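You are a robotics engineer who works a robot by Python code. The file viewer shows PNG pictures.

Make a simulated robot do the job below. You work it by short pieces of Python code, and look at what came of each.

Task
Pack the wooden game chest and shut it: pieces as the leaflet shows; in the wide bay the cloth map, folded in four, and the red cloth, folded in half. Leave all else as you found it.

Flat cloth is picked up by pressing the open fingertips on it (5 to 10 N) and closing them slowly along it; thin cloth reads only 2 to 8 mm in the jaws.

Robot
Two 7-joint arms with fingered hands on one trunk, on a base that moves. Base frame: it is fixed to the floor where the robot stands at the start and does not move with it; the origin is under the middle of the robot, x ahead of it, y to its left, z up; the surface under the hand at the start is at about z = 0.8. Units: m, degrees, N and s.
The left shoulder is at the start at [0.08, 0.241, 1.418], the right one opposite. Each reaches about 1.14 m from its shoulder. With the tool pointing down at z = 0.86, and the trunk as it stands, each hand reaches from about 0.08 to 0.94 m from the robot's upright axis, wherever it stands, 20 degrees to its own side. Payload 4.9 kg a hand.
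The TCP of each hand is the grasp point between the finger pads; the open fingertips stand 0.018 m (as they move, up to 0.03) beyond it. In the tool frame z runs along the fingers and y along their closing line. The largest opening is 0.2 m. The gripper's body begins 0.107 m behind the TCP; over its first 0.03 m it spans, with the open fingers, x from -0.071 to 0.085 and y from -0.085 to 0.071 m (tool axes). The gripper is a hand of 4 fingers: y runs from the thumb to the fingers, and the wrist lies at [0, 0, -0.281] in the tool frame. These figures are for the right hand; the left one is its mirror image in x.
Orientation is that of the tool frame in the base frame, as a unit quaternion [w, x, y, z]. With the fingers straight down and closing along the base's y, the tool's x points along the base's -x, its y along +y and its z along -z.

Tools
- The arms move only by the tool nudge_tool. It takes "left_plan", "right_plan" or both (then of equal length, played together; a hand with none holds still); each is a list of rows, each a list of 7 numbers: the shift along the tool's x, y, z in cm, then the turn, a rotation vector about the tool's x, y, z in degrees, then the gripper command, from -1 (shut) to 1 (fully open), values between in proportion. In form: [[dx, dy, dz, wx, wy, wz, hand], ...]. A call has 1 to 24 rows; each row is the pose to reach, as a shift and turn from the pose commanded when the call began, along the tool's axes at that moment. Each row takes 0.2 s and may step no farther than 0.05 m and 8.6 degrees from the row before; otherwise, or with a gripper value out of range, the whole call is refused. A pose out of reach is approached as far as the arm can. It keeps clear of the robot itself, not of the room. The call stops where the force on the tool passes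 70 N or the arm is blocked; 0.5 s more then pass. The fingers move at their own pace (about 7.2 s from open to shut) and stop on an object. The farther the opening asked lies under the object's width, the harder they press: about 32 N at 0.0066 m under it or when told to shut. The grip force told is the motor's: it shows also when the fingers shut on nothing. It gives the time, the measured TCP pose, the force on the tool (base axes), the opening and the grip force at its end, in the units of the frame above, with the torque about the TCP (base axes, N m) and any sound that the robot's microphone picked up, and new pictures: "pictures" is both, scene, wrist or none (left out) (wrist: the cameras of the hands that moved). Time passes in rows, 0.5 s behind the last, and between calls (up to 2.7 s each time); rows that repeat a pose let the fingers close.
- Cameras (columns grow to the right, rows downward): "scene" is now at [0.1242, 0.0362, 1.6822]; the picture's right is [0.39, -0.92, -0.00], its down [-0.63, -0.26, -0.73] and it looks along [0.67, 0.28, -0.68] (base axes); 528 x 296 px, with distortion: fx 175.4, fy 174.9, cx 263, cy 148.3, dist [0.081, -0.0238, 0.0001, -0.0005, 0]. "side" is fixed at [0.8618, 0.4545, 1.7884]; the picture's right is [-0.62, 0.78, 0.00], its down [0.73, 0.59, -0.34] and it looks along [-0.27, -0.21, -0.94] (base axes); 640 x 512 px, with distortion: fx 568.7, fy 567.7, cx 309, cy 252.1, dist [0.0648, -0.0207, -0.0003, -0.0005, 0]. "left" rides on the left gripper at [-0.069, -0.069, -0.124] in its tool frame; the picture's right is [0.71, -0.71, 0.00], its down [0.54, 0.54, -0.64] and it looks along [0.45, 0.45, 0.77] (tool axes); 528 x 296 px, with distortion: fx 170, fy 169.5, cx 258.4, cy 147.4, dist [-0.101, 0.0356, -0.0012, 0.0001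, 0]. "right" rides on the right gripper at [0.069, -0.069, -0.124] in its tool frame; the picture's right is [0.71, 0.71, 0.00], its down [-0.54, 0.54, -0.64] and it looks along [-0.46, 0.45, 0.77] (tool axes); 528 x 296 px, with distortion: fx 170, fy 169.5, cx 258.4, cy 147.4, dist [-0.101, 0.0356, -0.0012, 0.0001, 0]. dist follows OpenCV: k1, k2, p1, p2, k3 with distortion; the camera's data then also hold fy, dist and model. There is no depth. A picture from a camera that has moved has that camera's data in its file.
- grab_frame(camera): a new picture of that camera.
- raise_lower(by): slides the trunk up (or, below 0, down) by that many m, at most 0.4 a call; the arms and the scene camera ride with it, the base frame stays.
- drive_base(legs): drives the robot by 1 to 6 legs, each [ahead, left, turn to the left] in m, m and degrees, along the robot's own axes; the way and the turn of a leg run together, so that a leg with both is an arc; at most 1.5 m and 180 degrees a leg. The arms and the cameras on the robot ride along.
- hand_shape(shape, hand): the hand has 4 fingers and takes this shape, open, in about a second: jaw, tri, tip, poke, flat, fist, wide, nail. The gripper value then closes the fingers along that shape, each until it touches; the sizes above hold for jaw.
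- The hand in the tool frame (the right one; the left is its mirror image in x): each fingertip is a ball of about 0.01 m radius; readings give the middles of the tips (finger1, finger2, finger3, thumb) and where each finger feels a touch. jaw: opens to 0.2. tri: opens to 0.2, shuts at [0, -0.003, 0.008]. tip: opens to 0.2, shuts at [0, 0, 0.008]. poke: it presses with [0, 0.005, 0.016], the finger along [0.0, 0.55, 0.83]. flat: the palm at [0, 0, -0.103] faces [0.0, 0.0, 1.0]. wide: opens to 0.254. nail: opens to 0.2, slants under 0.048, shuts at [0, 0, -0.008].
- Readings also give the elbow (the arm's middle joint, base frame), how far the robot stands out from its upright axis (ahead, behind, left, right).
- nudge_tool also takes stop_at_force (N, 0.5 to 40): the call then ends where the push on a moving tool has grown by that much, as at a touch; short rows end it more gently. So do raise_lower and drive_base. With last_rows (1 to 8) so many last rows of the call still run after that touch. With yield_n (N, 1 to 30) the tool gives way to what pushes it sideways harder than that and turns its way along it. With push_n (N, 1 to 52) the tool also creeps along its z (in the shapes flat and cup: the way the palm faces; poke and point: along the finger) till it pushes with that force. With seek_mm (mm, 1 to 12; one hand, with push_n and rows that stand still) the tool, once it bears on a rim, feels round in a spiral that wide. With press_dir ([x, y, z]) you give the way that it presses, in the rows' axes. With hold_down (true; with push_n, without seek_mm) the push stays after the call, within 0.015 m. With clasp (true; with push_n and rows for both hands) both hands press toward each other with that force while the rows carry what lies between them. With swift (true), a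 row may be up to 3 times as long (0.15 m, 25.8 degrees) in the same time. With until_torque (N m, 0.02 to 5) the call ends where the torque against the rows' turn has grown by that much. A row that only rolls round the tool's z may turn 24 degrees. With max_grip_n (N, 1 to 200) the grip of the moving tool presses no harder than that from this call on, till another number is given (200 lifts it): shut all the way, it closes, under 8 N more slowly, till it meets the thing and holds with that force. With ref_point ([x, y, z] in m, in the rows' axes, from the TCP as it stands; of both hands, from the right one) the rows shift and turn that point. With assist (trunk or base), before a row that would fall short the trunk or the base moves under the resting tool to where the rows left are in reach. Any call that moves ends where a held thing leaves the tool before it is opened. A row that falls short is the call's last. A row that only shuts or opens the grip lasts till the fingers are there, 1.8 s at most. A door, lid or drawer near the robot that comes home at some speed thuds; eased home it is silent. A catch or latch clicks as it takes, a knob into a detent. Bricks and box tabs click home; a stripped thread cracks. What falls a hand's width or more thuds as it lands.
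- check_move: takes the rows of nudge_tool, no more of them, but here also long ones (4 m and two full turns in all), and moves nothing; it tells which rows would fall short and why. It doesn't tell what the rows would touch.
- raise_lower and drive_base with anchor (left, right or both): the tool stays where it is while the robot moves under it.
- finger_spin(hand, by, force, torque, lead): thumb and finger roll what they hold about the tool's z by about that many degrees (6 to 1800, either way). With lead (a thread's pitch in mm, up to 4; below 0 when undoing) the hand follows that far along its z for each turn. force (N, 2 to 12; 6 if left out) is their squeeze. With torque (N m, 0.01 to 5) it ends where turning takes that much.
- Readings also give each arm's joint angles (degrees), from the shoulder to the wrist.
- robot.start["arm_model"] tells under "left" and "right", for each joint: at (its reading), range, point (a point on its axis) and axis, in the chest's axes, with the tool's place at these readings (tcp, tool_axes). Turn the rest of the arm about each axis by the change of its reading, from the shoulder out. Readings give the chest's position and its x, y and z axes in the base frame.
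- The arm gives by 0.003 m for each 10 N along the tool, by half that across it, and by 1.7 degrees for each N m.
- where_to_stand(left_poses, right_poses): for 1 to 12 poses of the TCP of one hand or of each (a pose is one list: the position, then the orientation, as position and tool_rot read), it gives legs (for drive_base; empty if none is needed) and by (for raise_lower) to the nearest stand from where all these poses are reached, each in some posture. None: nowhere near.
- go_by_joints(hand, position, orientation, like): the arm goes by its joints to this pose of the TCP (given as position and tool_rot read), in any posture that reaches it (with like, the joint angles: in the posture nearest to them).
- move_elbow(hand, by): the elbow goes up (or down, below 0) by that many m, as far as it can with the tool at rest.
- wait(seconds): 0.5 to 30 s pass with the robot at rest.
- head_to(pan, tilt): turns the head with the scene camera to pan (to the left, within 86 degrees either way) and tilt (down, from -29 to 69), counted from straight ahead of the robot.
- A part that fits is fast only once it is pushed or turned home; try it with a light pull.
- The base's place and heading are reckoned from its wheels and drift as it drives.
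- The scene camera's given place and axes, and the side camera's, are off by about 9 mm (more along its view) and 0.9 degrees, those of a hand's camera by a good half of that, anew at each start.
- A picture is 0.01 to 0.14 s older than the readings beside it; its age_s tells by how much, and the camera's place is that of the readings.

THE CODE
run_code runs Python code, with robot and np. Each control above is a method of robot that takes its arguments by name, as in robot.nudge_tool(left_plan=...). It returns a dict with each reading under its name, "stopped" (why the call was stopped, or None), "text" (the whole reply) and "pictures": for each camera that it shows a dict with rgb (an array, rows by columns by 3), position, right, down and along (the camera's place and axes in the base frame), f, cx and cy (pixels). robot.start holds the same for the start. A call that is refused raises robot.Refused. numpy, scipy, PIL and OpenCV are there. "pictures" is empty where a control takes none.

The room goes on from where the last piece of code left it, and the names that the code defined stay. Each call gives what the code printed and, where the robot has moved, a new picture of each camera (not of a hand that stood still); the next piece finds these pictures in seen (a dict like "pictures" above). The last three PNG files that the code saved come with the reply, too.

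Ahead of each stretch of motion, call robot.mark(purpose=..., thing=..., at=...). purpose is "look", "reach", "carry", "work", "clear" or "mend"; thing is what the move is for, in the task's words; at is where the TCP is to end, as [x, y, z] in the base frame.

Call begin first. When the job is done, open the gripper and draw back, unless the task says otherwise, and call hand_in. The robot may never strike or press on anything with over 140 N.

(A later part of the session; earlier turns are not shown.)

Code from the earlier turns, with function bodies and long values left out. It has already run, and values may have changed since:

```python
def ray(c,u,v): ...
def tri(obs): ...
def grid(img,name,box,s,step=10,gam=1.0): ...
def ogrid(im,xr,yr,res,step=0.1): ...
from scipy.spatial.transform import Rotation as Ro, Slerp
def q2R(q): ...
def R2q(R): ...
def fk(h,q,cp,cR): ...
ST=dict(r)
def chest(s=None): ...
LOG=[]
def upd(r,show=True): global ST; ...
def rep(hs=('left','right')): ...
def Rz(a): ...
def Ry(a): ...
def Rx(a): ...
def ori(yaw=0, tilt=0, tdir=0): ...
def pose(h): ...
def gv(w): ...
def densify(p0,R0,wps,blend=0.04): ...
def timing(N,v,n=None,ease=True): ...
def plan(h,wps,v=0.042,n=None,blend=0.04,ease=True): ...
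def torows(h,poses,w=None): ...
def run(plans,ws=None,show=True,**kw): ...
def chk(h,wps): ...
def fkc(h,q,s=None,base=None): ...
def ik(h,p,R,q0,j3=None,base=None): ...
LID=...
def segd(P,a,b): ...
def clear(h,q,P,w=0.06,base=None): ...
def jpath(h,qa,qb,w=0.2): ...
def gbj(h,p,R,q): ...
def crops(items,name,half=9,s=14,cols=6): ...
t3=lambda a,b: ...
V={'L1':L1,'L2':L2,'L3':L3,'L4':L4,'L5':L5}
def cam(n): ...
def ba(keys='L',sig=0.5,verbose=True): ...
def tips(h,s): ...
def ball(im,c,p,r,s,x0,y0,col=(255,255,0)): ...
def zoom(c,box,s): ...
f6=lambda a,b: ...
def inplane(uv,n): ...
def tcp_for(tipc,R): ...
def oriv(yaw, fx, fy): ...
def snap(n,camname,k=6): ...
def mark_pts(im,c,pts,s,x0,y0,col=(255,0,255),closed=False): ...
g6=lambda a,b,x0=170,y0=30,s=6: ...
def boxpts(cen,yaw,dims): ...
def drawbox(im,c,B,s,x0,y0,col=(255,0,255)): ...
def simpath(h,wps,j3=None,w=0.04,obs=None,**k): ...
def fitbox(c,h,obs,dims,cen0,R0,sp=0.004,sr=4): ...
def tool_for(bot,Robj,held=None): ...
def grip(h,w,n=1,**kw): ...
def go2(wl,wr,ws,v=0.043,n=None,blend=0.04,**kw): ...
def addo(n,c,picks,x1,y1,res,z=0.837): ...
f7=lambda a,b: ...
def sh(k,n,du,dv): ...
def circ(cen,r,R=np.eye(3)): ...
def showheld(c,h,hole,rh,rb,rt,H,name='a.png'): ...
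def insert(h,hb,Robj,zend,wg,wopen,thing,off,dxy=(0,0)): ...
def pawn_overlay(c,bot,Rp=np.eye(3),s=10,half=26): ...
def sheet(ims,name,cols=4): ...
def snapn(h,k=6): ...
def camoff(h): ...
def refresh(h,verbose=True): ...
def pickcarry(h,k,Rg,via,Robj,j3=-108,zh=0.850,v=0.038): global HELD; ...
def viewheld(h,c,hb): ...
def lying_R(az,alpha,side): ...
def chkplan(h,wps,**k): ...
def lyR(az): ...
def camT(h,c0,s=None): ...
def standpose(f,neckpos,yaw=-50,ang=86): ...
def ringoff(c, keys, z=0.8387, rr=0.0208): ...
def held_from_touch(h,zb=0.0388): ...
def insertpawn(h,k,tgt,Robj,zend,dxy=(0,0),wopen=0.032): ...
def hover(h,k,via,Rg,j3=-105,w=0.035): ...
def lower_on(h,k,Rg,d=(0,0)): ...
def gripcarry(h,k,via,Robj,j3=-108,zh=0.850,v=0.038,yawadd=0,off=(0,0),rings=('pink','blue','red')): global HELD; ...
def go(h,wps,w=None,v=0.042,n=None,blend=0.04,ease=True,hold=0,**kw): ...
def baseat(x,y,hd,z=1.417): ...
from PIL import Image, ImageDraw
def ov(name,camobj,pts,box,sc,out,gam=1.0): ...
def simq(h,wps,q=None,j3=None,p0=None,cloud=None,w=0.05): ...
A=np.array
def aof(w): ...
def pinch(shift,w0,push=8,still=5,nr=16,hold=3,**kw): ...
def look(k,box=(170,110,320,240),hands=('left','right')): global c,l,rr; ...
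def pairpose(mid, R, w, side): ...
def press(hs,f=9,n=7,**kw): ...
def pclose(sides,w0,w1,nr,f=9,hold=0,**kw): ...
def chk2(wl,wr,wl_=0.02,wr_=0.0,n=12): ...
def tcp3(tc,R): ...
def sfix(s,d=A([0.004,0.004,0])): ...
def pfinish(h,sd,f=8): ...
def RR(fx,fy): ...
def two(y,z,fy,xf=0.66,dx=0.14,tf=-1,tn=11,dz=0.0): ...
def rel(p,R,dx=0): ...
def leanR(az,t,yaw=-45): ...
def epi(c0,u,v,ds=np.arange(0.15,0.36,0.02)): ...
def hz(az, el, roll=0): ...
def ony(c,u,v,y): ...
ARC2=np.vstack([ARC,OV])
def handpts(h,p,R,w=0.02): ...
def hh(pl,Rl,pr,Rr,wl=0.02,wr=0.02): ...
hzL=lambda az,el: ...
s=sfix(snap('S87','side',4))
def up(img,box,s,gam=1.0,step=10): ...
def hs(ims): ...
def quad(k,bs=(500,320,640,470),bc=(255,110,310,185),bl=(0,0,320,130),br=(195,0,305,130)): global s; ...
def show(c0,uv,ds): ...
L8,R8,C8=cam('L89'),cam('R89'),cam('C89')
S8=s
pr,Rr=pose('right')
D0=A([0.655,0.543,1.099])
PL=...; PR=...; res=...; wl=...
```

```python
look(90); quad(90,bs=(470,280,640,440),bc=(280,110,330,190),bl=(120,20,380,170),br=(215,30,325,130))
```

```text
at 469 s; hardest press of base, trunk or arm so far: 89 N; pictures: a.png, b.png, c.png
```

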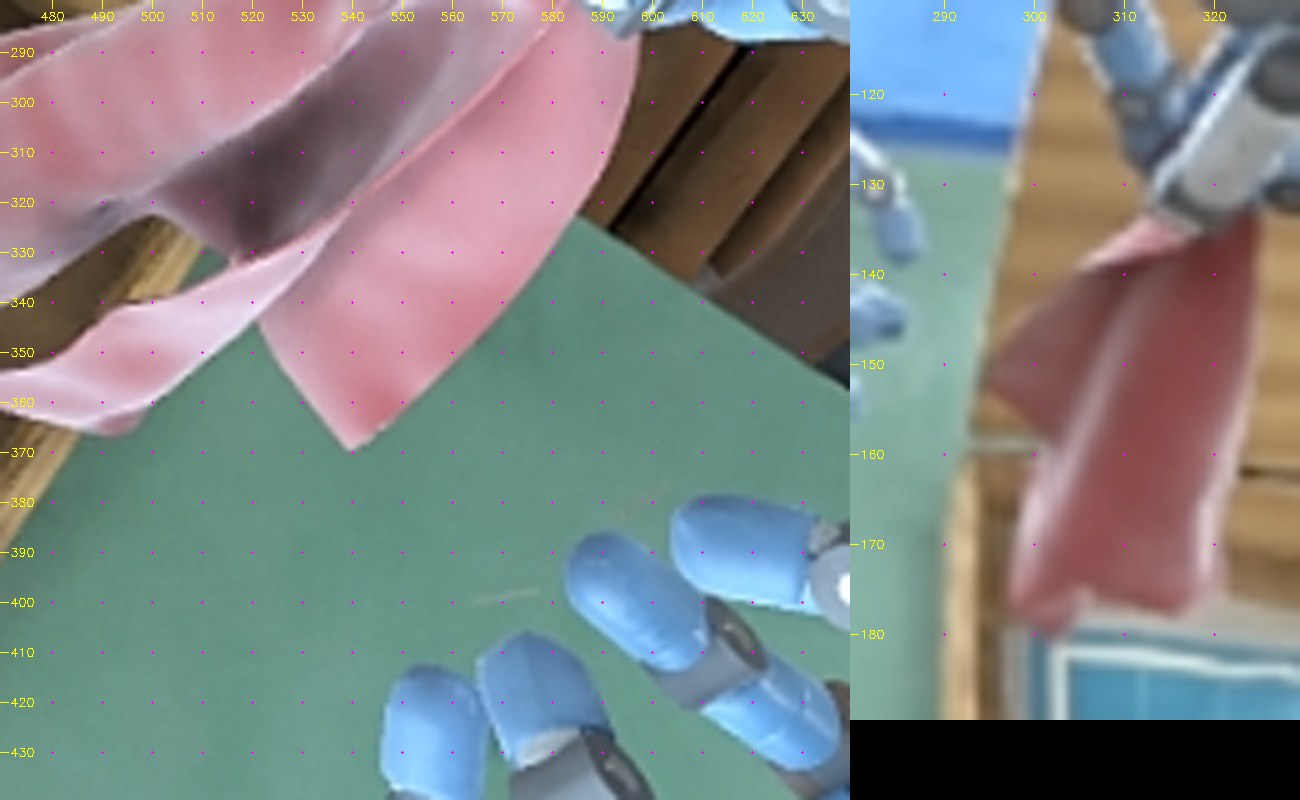

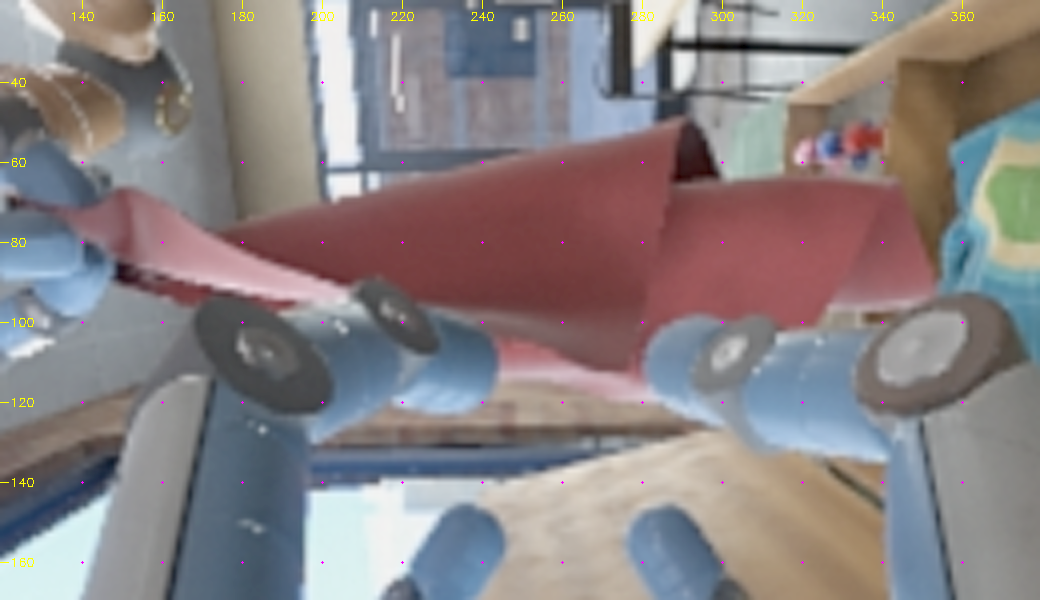

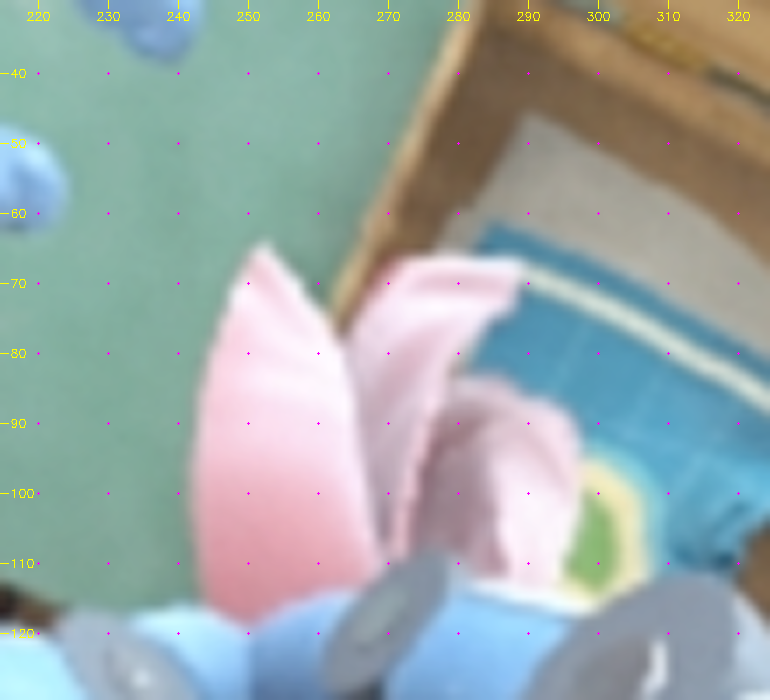

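```python
L8,R8,C8=cam('L90'),cam('R90'),cam('C90'); S8=s
print(tri([(L8,278,112),(S8,540,369.5),(R8,252,64),(C8,294,152)]))
print(tri([(L8,278,112),(R8,252,64)]))
print(tri([(S8,522,344),(R8,263,78),(C8,302,159)]))
show(R8,(263,78),np.arange(0.28,0.34,0.01))
show(R8,(247,72),np.arange(0.23,0.32,0.01))
show(R8,(256,80),np.arange(0.27,0.31,0.01))
```

```text
(array([0.61008257, 0.59411288, 1.09670326]), [array([-1.4,  0.3]), array([-3.1,  1. ]), array([-1.8,  0.6]), array([0.1, 0.3])])
(array([0.61128127, 0.59143741, 1.09446507]), [array([0. , 0.8]), array([-0.1,  0.6])])
(array([0.59256893, 0.56254274, 1.08428077]), [array([-4.2,  0.5]), array([-1.3,  2.6]), array([-0.7, -0.8])])
(263, 78)
   [0.603 0.562 1.158] C [305. 145.] S [536. 339.] R [263.  78.] L [231. 104.]
   [0.602 0.562 1.148] C [304. 147.] S [533. 340.] R [263.  78.] L [238. 104.]
   [0.602 0.562 1.138] C [304. 148.] S [530. 342.] R [263.  78.] L [245. 103.]
   [0.601 0.562 1.128] C [303. 150.] S [527. 343.] R [263.  78.] L [252. 102.]
   [0.6   0.562 1.118] C [303. 152.] S [524. 344.] R [263.  78.] L [259. 102.]
   [0.6   0.562 1.108] C [302. 153.] S [521. 345.] R [263.  78.] L [266. 101.]
(247, 72)
   [0.604 0.584 1.209] C [301. 135.] S [573. 343.] R [247.  72.] L [191. 109.]
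   [0.604 0.585 1.199] C [301. 137.] S [570. 345.] R [247.  72.] L [198. 108.]
   [0.603 0.586 1.189] C [300. 139.] S [567. 347.] R [247.  72.] L [206. 107.]
   [0.602 0.587 1.179] C [299. 141.] S [564. 348.] R [247.  72.] L [213. 106.]
   [0.601 0.587 1.169] C [299. 143.] S [561. 350.] R [247.  72.] L [220. 106.]
   [0.601 0.588 1.159] C [298. 144.] S [558. 352.] R [247.  72.] L [228. 105.]
   [0.6   0.589 1.149] C [297. 146.] S [556. 353.] R [247.  72.] L [236. 104.]
   [0.599 0.59  1.139] C [297. 148.] S [553. 355.] R [247.  72.] L [243. 104.]
   [0.598 0.591 1.129] C [296. 150.] S [551. 356.] R [247.  72.] L [251. 103.]
(256, 80)
   [0.597 0.571 1.169] C [303. 144.] S [549. 337.] R [256.  80.] L [223. 101.]
   [0.596 0.571 1.159] C [302. 146.] S [546. 338.] R [256.  80.] L [230. 100.]
   [0.595 0.571 1.149] C [302. 148.] S [543. 340.] R [256.  80.] L [237.  99.]
   [0.594 0.572 1.139] C [301. 149.] S [541. 341.] R [256.  80.] L [244.  98.]
at 469 s; hardest press of base, trunk or arm so far: 89 N; pictures: none, as the robot has not moved
```

```python
RL=hzL(-112,-1)
G=A([0.599,0.574,1.114])-RL[:,2]*0.005
PL=plan('left',[(G-RL[:,2]*0.05,RL),(G,RL)],n=7)
ws=list(np.linspace(0.056,0.048,8)[1:])+list(np.linspace(0.048,0.012,7)[1:])+[0,0]
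PL+=[PL[-1]]*8
simq('left',[(G,RL)],cloud=np.vstack([ARC2,LID]))
robot.mark(purpose='reach',thing='red cloth (second corner)',at=[float(x) for x in G])
r=run({'left':PL},{'left':ws},max_grip_n=25)
print([l for l in LOG[-1].split('\n') if 'touch' in l or 'tips' in l])
quad(91,bs=(470,280,640,440),bc=(280,110,330,190),bl=(120,20,380,170),br=(215,30,325,130))
```

```text
[0.601 0.579 1.114] q [ 41.  44. -77.  86. 130. -75. -38.] elb [0.37 1.07 1.1 ] wr [0.71 0.84 1.11] e 0.0 {'up': 0.05, 'fore': 0.06}
t 474.0 stopped: None base [0.0233, 0.6558, 0.2] chest [0.028, 0.6532, 1.4158]
left [0.6007, 0.5787, 1.1133] [0.584, 0.701, 0.141, -0.384] F [1.5, -2.5, -2.1] w 0.0253 g 25.0 q [42.4, 43.5, -78.3, 89.6, 129.1, -73.5, -37.0] elb [0.361, 1.076, 1.097]
['left_fingertips: [[-0.0103, -0.0031, 0.0016], [0.0023, 0.0125, 0.0011], [0.0113, 0.0009, 0.0009], [-0.0003, -0.0127, 0.0035]]', 'right_fingertips: [[0.0112, -0.0027, 0.0066], [-0.0001, 0.0102, 0.0048], [-0.0095, 0.001, 0.0054], [0.0, -0.0121, 0.0054]]']
at 477 s; hardest press of base, trunk or arm so far: 89 N; pictures: scene, left, side, a.png, b.png, c.png
```

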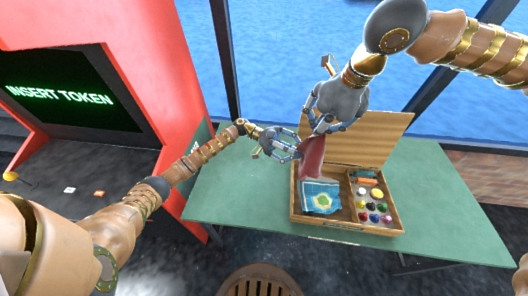

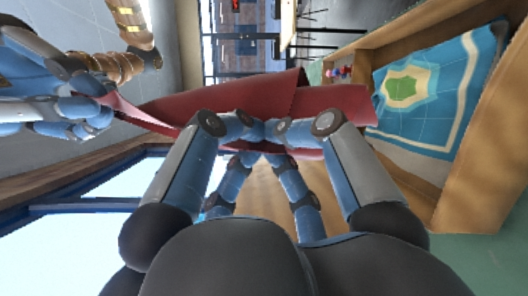

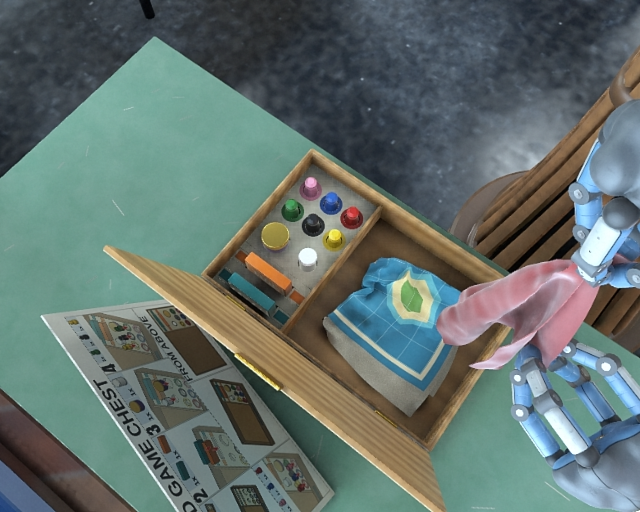

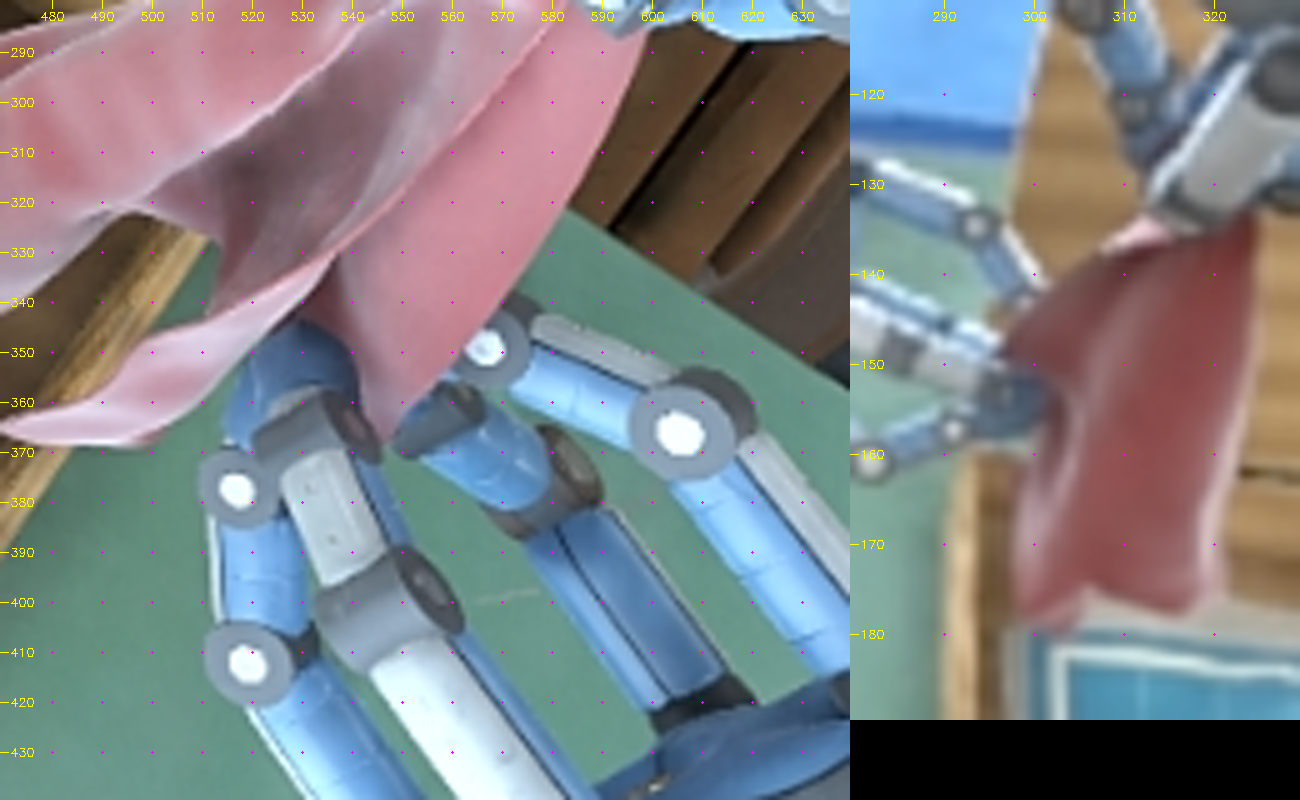

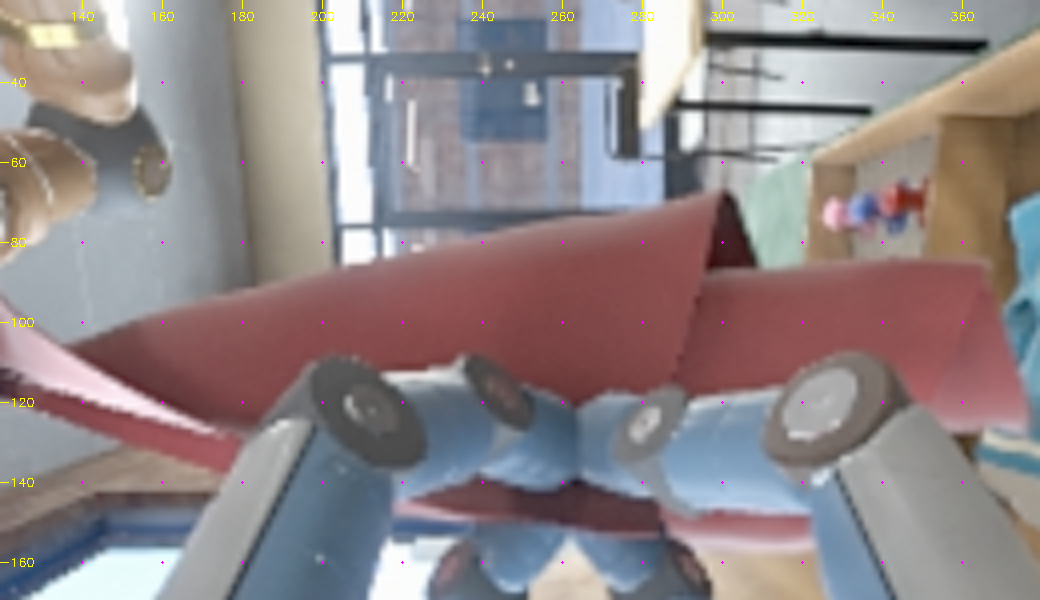

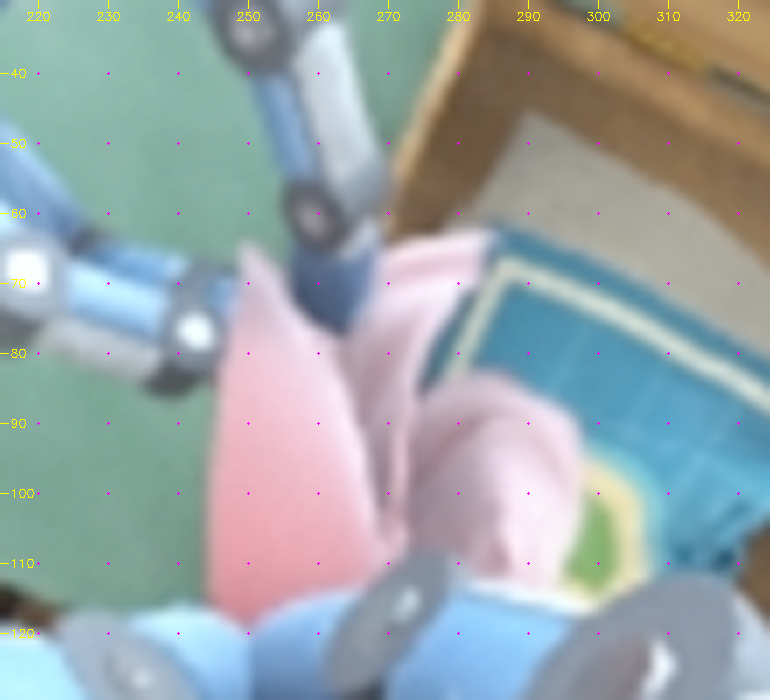

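```python
pr,Rr=pose('right'); pl,Rl=pose('left')
wr=[(A([0.565,0.47,1.29]),oriv(92,13,5)),(A([0.57,0.39,1.255]),oriv(23,14,2)),(A([0.565,0.333,1.20]),oriv(-45,14,0))]
wl=[(A([0.59,0.575,1.14]),hzL(-100,-30)),(A([0.578,0.555,1.175]),Ry(-7)@hzL(-93,-60)),(A([0.565,0.523,1.20]),oriv(-135,14,-4))]
def lin(h,wps,n):
    P=[pose(h)]+list(wps); out=[]; m=len(wps)
    for k in range(1,n+1):
        u=k/n; u=u if True else u
        t=min(u*m,m-1e-9); i=int(t); f=t-i
        rv=Ro.from_matrix(P[i][1].T@P[i+1][1]).as_rotvec()
        out.append((P[i][0]+(P[i+1][0]-P[i][0])*f,P[i][1]@Ro.from_rotvec(rv*f).as_matrix(),0))
    return out
PL=lin('left',wl,27); PR=lin('right',wr,27)
for a,b in list(zip(PL,PR))[1::3]+[(PL[-1],PR[-1])]: print(a[0].round(3),b[0].round(3),round(np.linalg.norm(a[0]-b[0]),3),round(hh(a[0],a[1],b[0],b[1]),3))
simq('left',wl,cloud=np.vstack([ARC2,LID]));simq('right',wr,cloud=LID)
print(robot.check_move(left_plan=torows('left',PL[:21],0),right_plan=torows('right',PR[:21],0))['text'].split('\n')[0])
print(robot.check_move(left_plan=torows('left',PL[3:],0))['text'].split('\n')[0])
```

```text
[0.598 0.578 1.119] [0.561 0.532 1.297] 0.188 0.122
[0.595 0.577 1.128] [0.563 0.505 1.294] 0.184 0.114
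[0.591 0.575 1.137] [0.564 0.479 1.291] 0.184 0.111
[0.587 0.571 1.148] [0.566 0.452 1.282] 0.18 0.107
[0.583 0.564 1.159] [0.568 0.426 1.271] 0.178 0.097
[0.579 0.557 1.171] [0.569 0.399 1.259] 0.181 0.09
[0.575 0.548 1.181] [0.569 0.377 1.243] 0.182 0.081
[0.571 0.537 1.189] [0.567 0.358 1.224] 0.182 0.07
[0.566 0.527 1.197] [0.566 0.339 1.206] 0.187 0.06
[0.565 0.523 1.2  ] [0.565 0.333 1.2  ] 0.19 0.055
[0.59  0.575 1.14 ] q [ 47.  61. -86. 110. 105. -58.  -3.] elb [0.4  1.15 1.2 ] wr [0.64 0.82 1.28] e 0.0 {}
[0.578 0.555 1.175] q [ 34.  85. -86. 121.  85. -65.  37.] elb [0.49 1.11 1.38] wr [0.56 0.7  1.42] e 0.0 {'up': 0.051, 'fore': 0.061}
[0.565 0.523 1.2  ] q [ 14. 100. -90. 115.  85. -84.  56.] elb [0.54 0.96 1.5 ] wr [0.5  0.55 1.48] e 0.0 {}
[0.565 0.47  1.29 ] q [  60.  100.  -72.  131.   99.  -87. -108.] elb [0.36 0.05 1.51] wr [0.5  0.44 1.57] e 0.0 {}
[0.57  0.39  1.255] q [ 69. 100. -77. 134.  94. -84. -47.] elb [0.29 0.02 1.51] wr [0.49 0.38 1.53] e 0.0 {}
[0.565 0.333 1.2  ] q [ 75.  97. -84. 136.  86. -82.  17.] elb [ 0.26 -0.    1.48] wr [0.49 0.34 1.47] e 0.0 {}
every row is in reach
left hand would fall short: row 18, 19, 20, 21, 22, 23, 24 (row 18: the arm would meet the other arm; short by 0.004 m and 3.0 degrees; the last pose is in reach with the trunk moved by 0.25 m; with assist the robot looks for a place from which the rows are in reach)
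at 480 s; hardest press of base, trunk or arm so far: 89 N; pictures: scene, side
```

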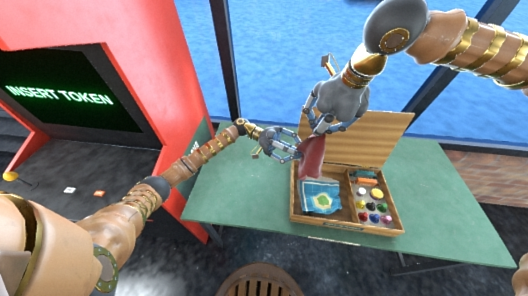

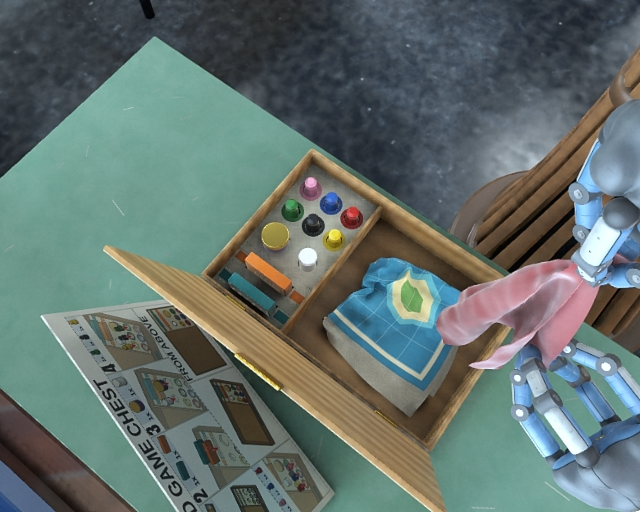

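```python
wr=[(A([0.56,0.45,1.27]),oriv(92,13,5)),(A([0.565,0.365,1.215]),oriv(23,14,2)),(A([0.56,0.333,1.155]),oriv(-45,14,0))]
wl=[(A([0.58,0.545,1.11]),hzL(-95,-28)),(A([0.568,0.525,1.125]),Ry(-7)@hzL(-90,-58)),(A([0.56,0.523,1.155]),oriv(-135,14,-5))]
PL=lin('left',wl,27); PR=lin('right',wr,27)
for a,b in list(zip(PL,PR))[1::3]+[(PL[-1],PR[-1])]: print(a[0].round(3),b[0].round(3),round(np.linalg.norm(a[0]-b[0]),3),round(hh(a[0],a[1],b[0],b[1]),3))
simq('left',[(a[0],a[1]) for a in PL[2::3]],cloud=np.vstack([ARC2,LID]));simq('right',wr,cloud=LID)
print(robot.check_move(left_plan=torows('left',PL[:22],0),right_plan=torows('right',PR[:22],0))['text'].split('\n')[0])
```

```text
[0.596 0.571 1.113] [0.56  0.527 1.293] 0.189 0.122
[0.589 0.56  1.111] [0.56  0.494 1.283] 0.186 0.114
[0.582 0.549 1.11 ] [0.56  0.461 1.273] 0.186 0.112
[0.577 0.541 1.113] [0.561 0.431 1.258] 0.182 0.11
[0.573 0.534 1.118] [0.563 0.403 1.239] 0.179 0.1
[0.569 0.527 1.123] [0.564 0.374 1.221] 0.181 0.091
[0.566 0.525 1.132] [0.564 0.358 1.202] 0.181 0.082
[0.564 0.524 1.142] [0.562 0.347 1.182] 0.181 0.07
[0.561 0.523 1.152] [0.561 0.337 1.162] 0.187 0.062
[0.56  0.523 1.155] [0.56  0.333 1.155] 0.19 0.058
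[0.594 0.567 1.112] q [ 45.  46. -82.  96. 121. -66. -28.] elb [0.36 1.1  1.11] wr [0.68 0.84 1.16] e 0.0 {'up': 0.045, 'fore': 0.055}
[0.587 0.556 1.111] q [ 48.  51. -87. 105. 110. -57. -15.] elb [0.37 1.12 1.14] wr [0.64 0.82 1.2 ] e 0.0 {'up': 0.057, 'fore': 0.067}
[0.58  0.545 1.11 ] q [ 47.  57. -90. 113.  97. -51.   2.] elb [0.38 1.14 1.17] wr [0.61 0.8  1.24] e 0.0 {}
[0.576 0.538 1.115] q [ 44.  64. -90. 117.  86. -53.  17.] elb [0.42 1.14 1.22] wr [0.59 0.77 1.29] e 0.0 {}
[0.572 0.532 1.12 ] q [ 38.  70. -90. 120.  78. -58.  31.] elb [0.46 1.12 1.27] wr [0.57 0.73 1.33] e 0.0 {}
[0.568 0.525 1.125] q [ 32.  77. -89. 121.  74. -65.  42.] elb [0.49 1.09 1.31] wr [0.54 0.68 1.36] e 0.0 {'up': 0.077}
[0.565 0.524 1.135] q [ 27.  82. -89. 121.  74. -72.  49.] elb [0.52 1.05 1.36] wr [0.53 0.64 1.39] e 0.0 {'up': 0.076}
[0.563 0.524 1.145] q [ 21.  88. -89. 119.  75. -80.  54.] elb [0.53 1.01 1.4 ] wr [0.51 0.6  1.41] e 0.0 {}
[0.56  0.523 1.155] q [ 15.  92. -90. 117.  78. -87.  57.] elb [0.54 0.97 1.44] wr [0.5  0.55 1.43] e 0.0 {}
[0.56 0.45 1.27] q [  63.   98.  -74.  133.   96.  -87. -110.] elb [0.34 0.04 1.49] wr [0.5  0.42 1.55] e 0.0 {}
[0.565 0.365 1.215] q [ 73.  95. -81. 136.  88. -85. -49.] elb [ 0.27 -0.    1.46] wr [0.49 0.35 1.49] e 0.0 {}
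[0.56  0.333 1.155] q [ 75.  88. -87. 137.  78. -87.  18.] elb [ 0.26 -0.01  1.4 ] wr [0.49 0.34 1.43] e 0.0 {}
every row is in reach
at 483 s; hardest press of base, trunk or arm so far: 89 N; pictures: scene, side
```

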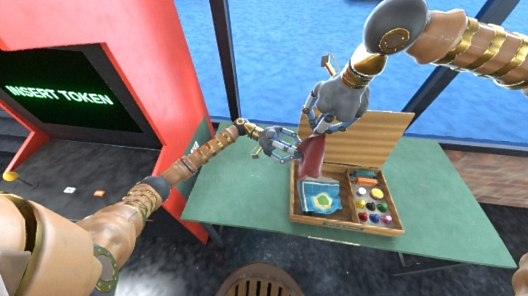

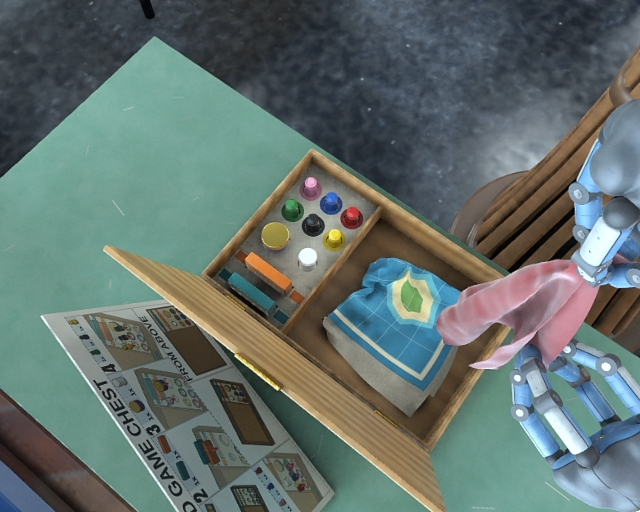

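```python
robot.mark(purpose='work',thing='red cloth (spread by its two corners)',at=[0.56,0.523,1.155])
r=run({'left':PL,'right':PR},{'left':0,'right':0})
```

```text
t 490.7 stopped: None base [0.0233, 0.6558, 0.2] chest [0.0274, 0.6512, 1.4156]
left [0.5587, 0.5229, 1.155] [0.087, 0.918, 0.374, 0.095] F [-0.1, -3.6, -0.3] w 0.0252 g 25.2 q [13.7, 95.7, -92.2, 117.8, 79.0, -83.9, 59.6] elb [0.544, 0.96, 1.459]
right [0.56, 0.3341, 1.1553] [0.112, 0.378, 0.918, 0.048] F [0.6, 0.9, 1.4] w 0.0117 g 24.9 q [75.1, 88.8, -87.1, 137.1, 78.8, -86.1, 16.8] elb [0.256, -0.009, 1.409]
at 491 s; hardest press of base, trunk or arm so far: 89 N; pictures: scene, right, left, side
```

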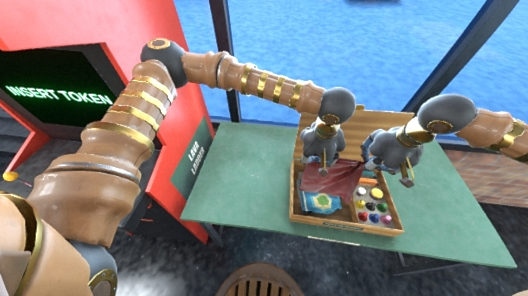

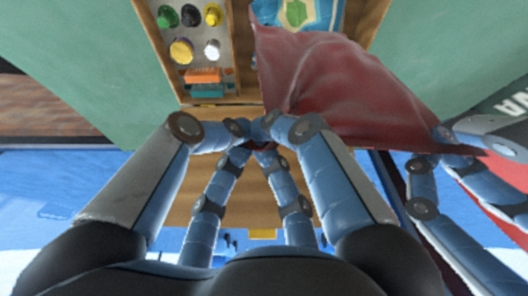

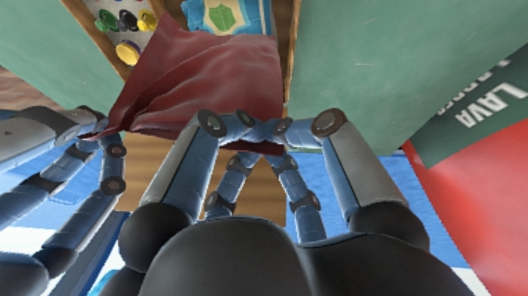

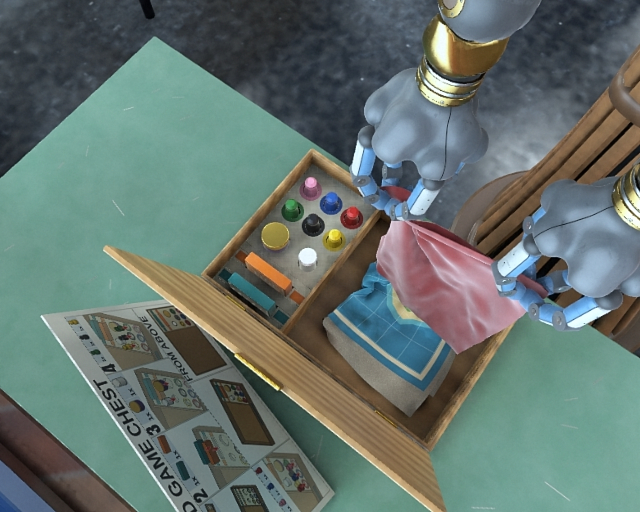

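```python
look(92); look(92,box=(270,80,400,230)); s=sfix(snap('S92','side',2)); grid(V['S92']['rgb'],'c.png',(280,100,640,440),3,20)
```

```text
at 493 s; hardest press of base, trunk or arm so far: 89 N; pictures: a.png, b.png, c.png
```

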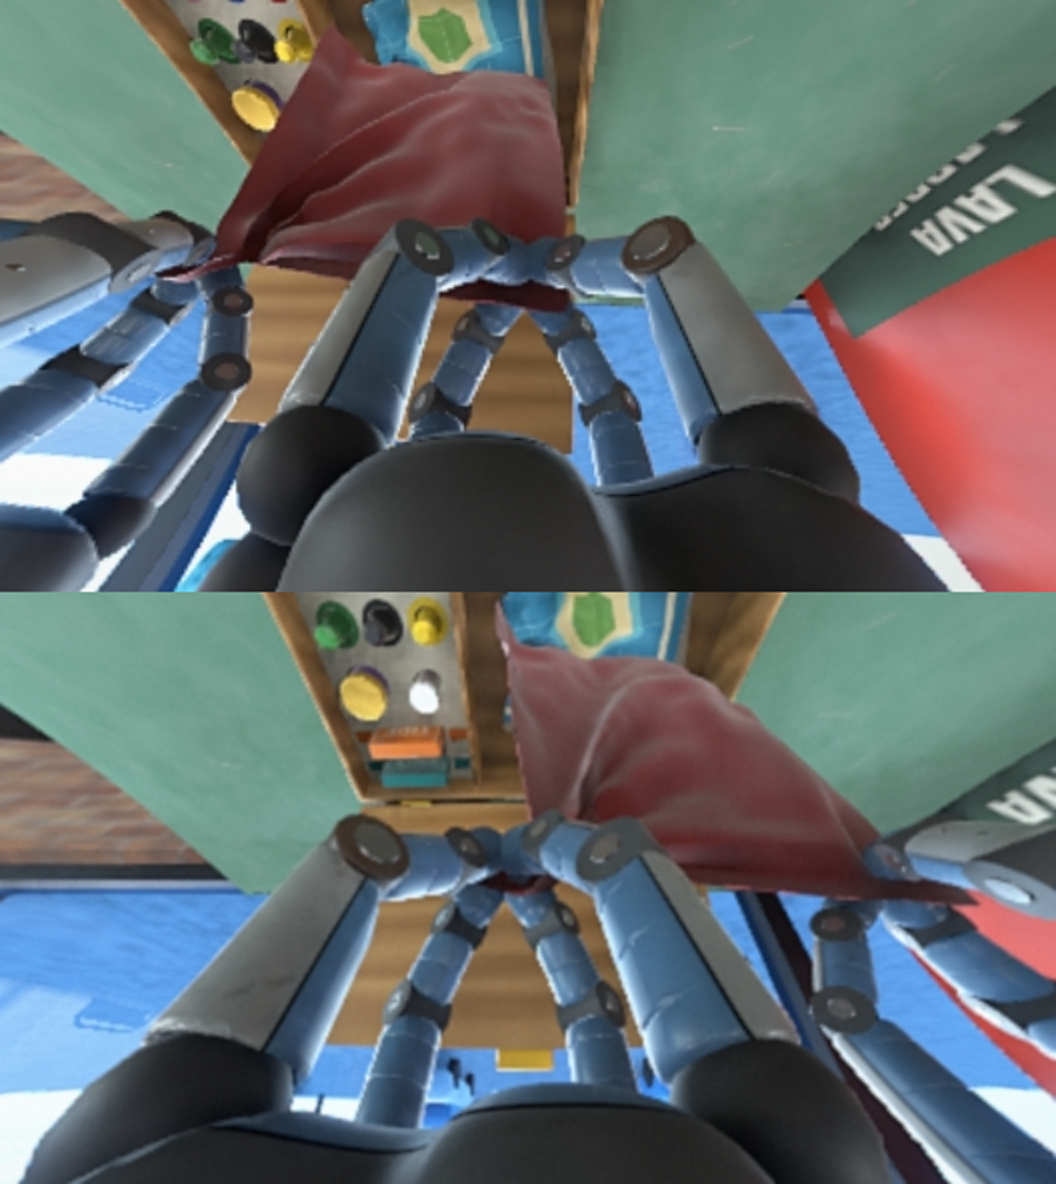

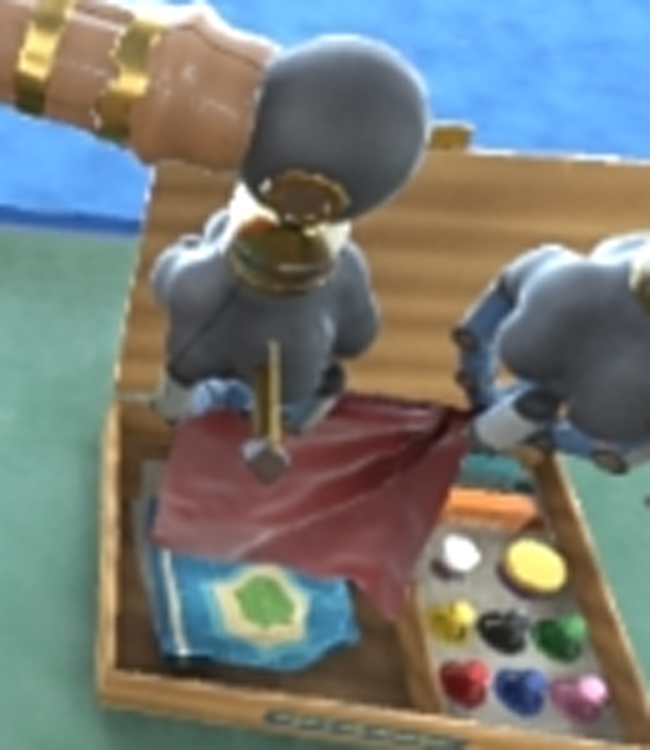

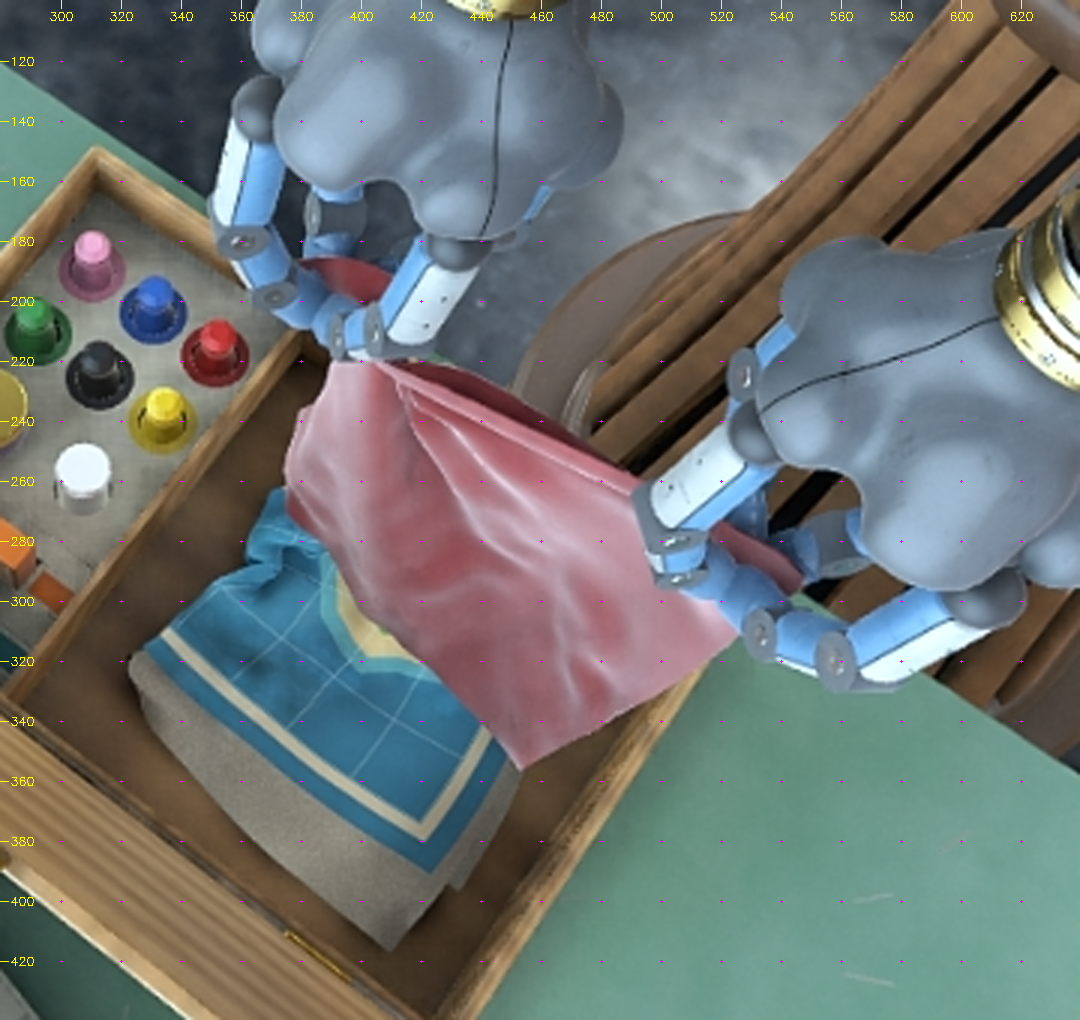

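```python
L8,R8,C8=cam('L92'),cam('R92'),cam('C92'); S8=s
print('C',tri([(S8,454,356),(C8,300.5,188),(L8,273,40),(R8,335,34)]))
print('B',tri([(S8,380,236),(C8,349,204),(L8,166,12),(R8,250,5)]))
print('B2',tri([(S8,376,268),(C8,341,196),(L8,180,30),(R8,259,26)]))
print('D',tri([(R8,489,155),(S8,547,293),(L8,285,150)]))
print('A',tri([(S8,381,187),(L8,78,137)]))
print(tips('left',ST),tips('right',ST))
a=up(V['L92']['rgb'],(70,0,310,170),4,0.7,20); b=up(V['R92']['rgb'],(230,0,500,170),4,0.7,20)
Image.fromarray(a).save('a.png'); Image.fromarray(b).save('b.png')
a=up(V['C92']['rgb'],(290,150,380,215),10,0.8,10); Image.fromarray(a).save('c.png')
```

```text
C (array([0.585464  , 0.52365857, 0.83505148]), [array([-5.8, -0.4]), array([-0.2,  0.7]), array([-1.6, -1.8]), array([5.2, 1.8])])
B (array([0.51361835, 0.32386238, 0.90153833]), [array([0.9, 4.1]), array([-0.6, -1.3]), array([-4.3, -2.6]), array([-1.4, -3.5])])
B2 (array([0.5523926 , 0.34212444, 0.88556072]), [array([-1.1, -1.3]), array([ 0.5, -0.5]), array([2., 0.]), array([ 0.5, -1.3])])
D (array([0.5571086 , 0.54329448, 1.17104918]), [array([ 3.8, -3.3]), array([-0.5,  0.9]), array([-1.5,  3. ])])
A (array([0.56140827, 0.32062303, 1.16383723]), [array([0.1, 1.2]), array([-1.9, -0.1])])
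[[0.54977425 0.51769437 1.15160996]
 [0.56896159 0.51561013 1.15707546]
 [0.56694615 0.5288443  1.15525755]
 [0.55081076 0.53133015 1.14865   ]] [[0.55355479 0.33988793 1.14773699]
 [0.5690928  0.34100704 1.15233457]
 [0.56943725 0.32715053 1.15175272]
 [0.55304214 0.3255306  1.14797036]]
at 493 s; hardest press of base, trunk or arm so far: 89 N; pictures: b.png, t.png, c.png
```

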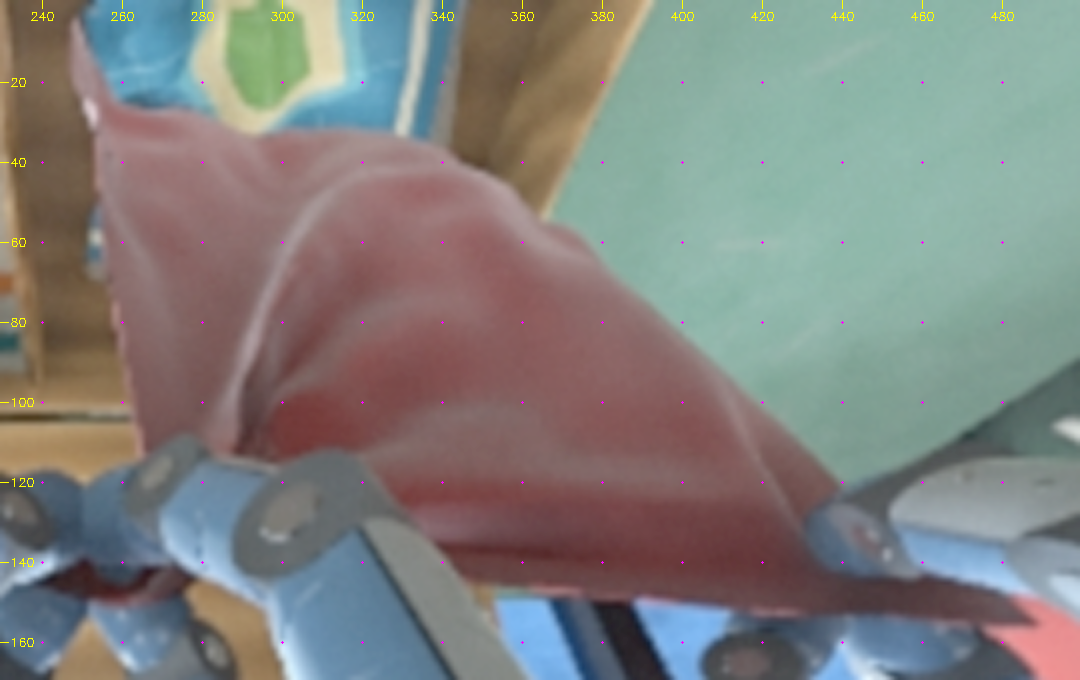

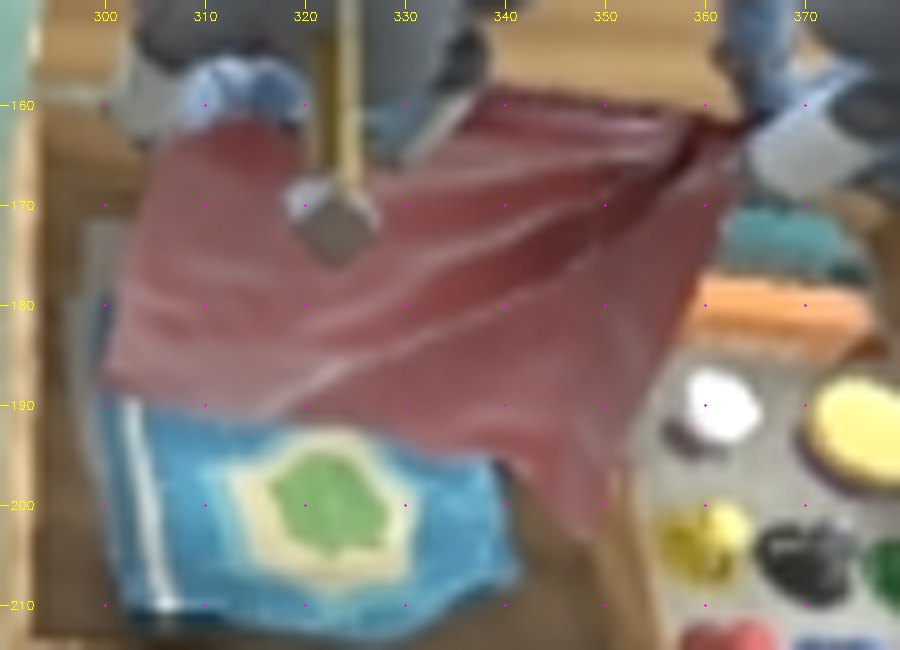

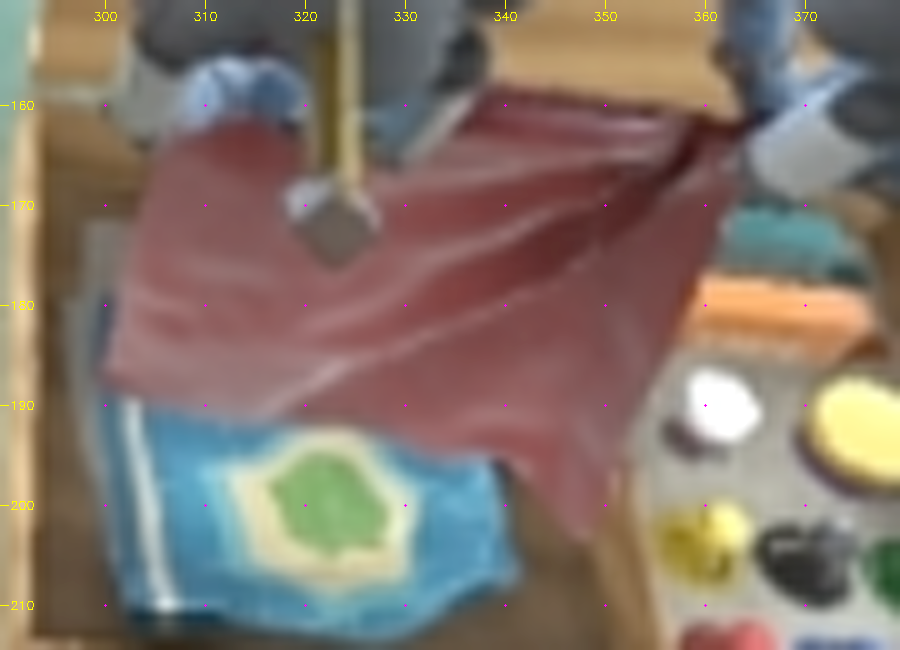

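```python
print('C',tri([(S8,454,356),(C8,300.5,188),(L8,273,40)]))
pl,Rl=pose('left'); pr,Rr=pose('right')
# left hand, far-outer finger joints seen by the side camera and right camera
def tl(p,p0=pl,R=Rl): return (R.T@(p-p0)).round(3)
a=up(V['S92']['rgb'],(480,240,640,340),7); Image.fromarray(a).save('a.png')
a=up(V['R92']['rgb'],(380,100,528,290),5,0.7); Image.fromarray(a).save('b.png')
# joints of own near fingers seen in own camera lie in planes through the tool axis
def onplane(c,u,v,p0,n):
    d=ray(c,u,v); o=A(c['position']); return o+d*((p0-o)@n)/(d@n)
for uv in [(282,126),(327,122)]:
    for n in (Rl[:,0],Rl[:,1]): print(uv,tl(onplane(L8,*uv,pl,n)))
for uv in [(245,120),(211,124)]:
    for n in (Rl[:,0],Rl[:,1]): print(uv,tl(onplane(L8,*uv,pl,n)))
```

```text
C (array([0.58343046, 0.52761302, 0.84883498]), [array([-1.2, -1.4]), array([-0.5, -0.3]), array([ 0.1, -0.4])])
(282, 126) [-0.    -0.024 -0.004]
(282, 126) [ 0.044 -0.     0.071]
(327, 122) [ 0.    -0.058 -0.036]
(327, 122) [ 0.577 -0.     0.707]
(245, 120) [-0.     0.03   0.071]
(245, 120) [-0.023  0.     0.008]
(211, 124) [0.    0.155 0.201]
(211, 124) [-0.052  0.    -0.032]
at 493 s; hardest press of base, trunk or arm so far: 89 N; pictures: a.png, t.png, b.png
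```

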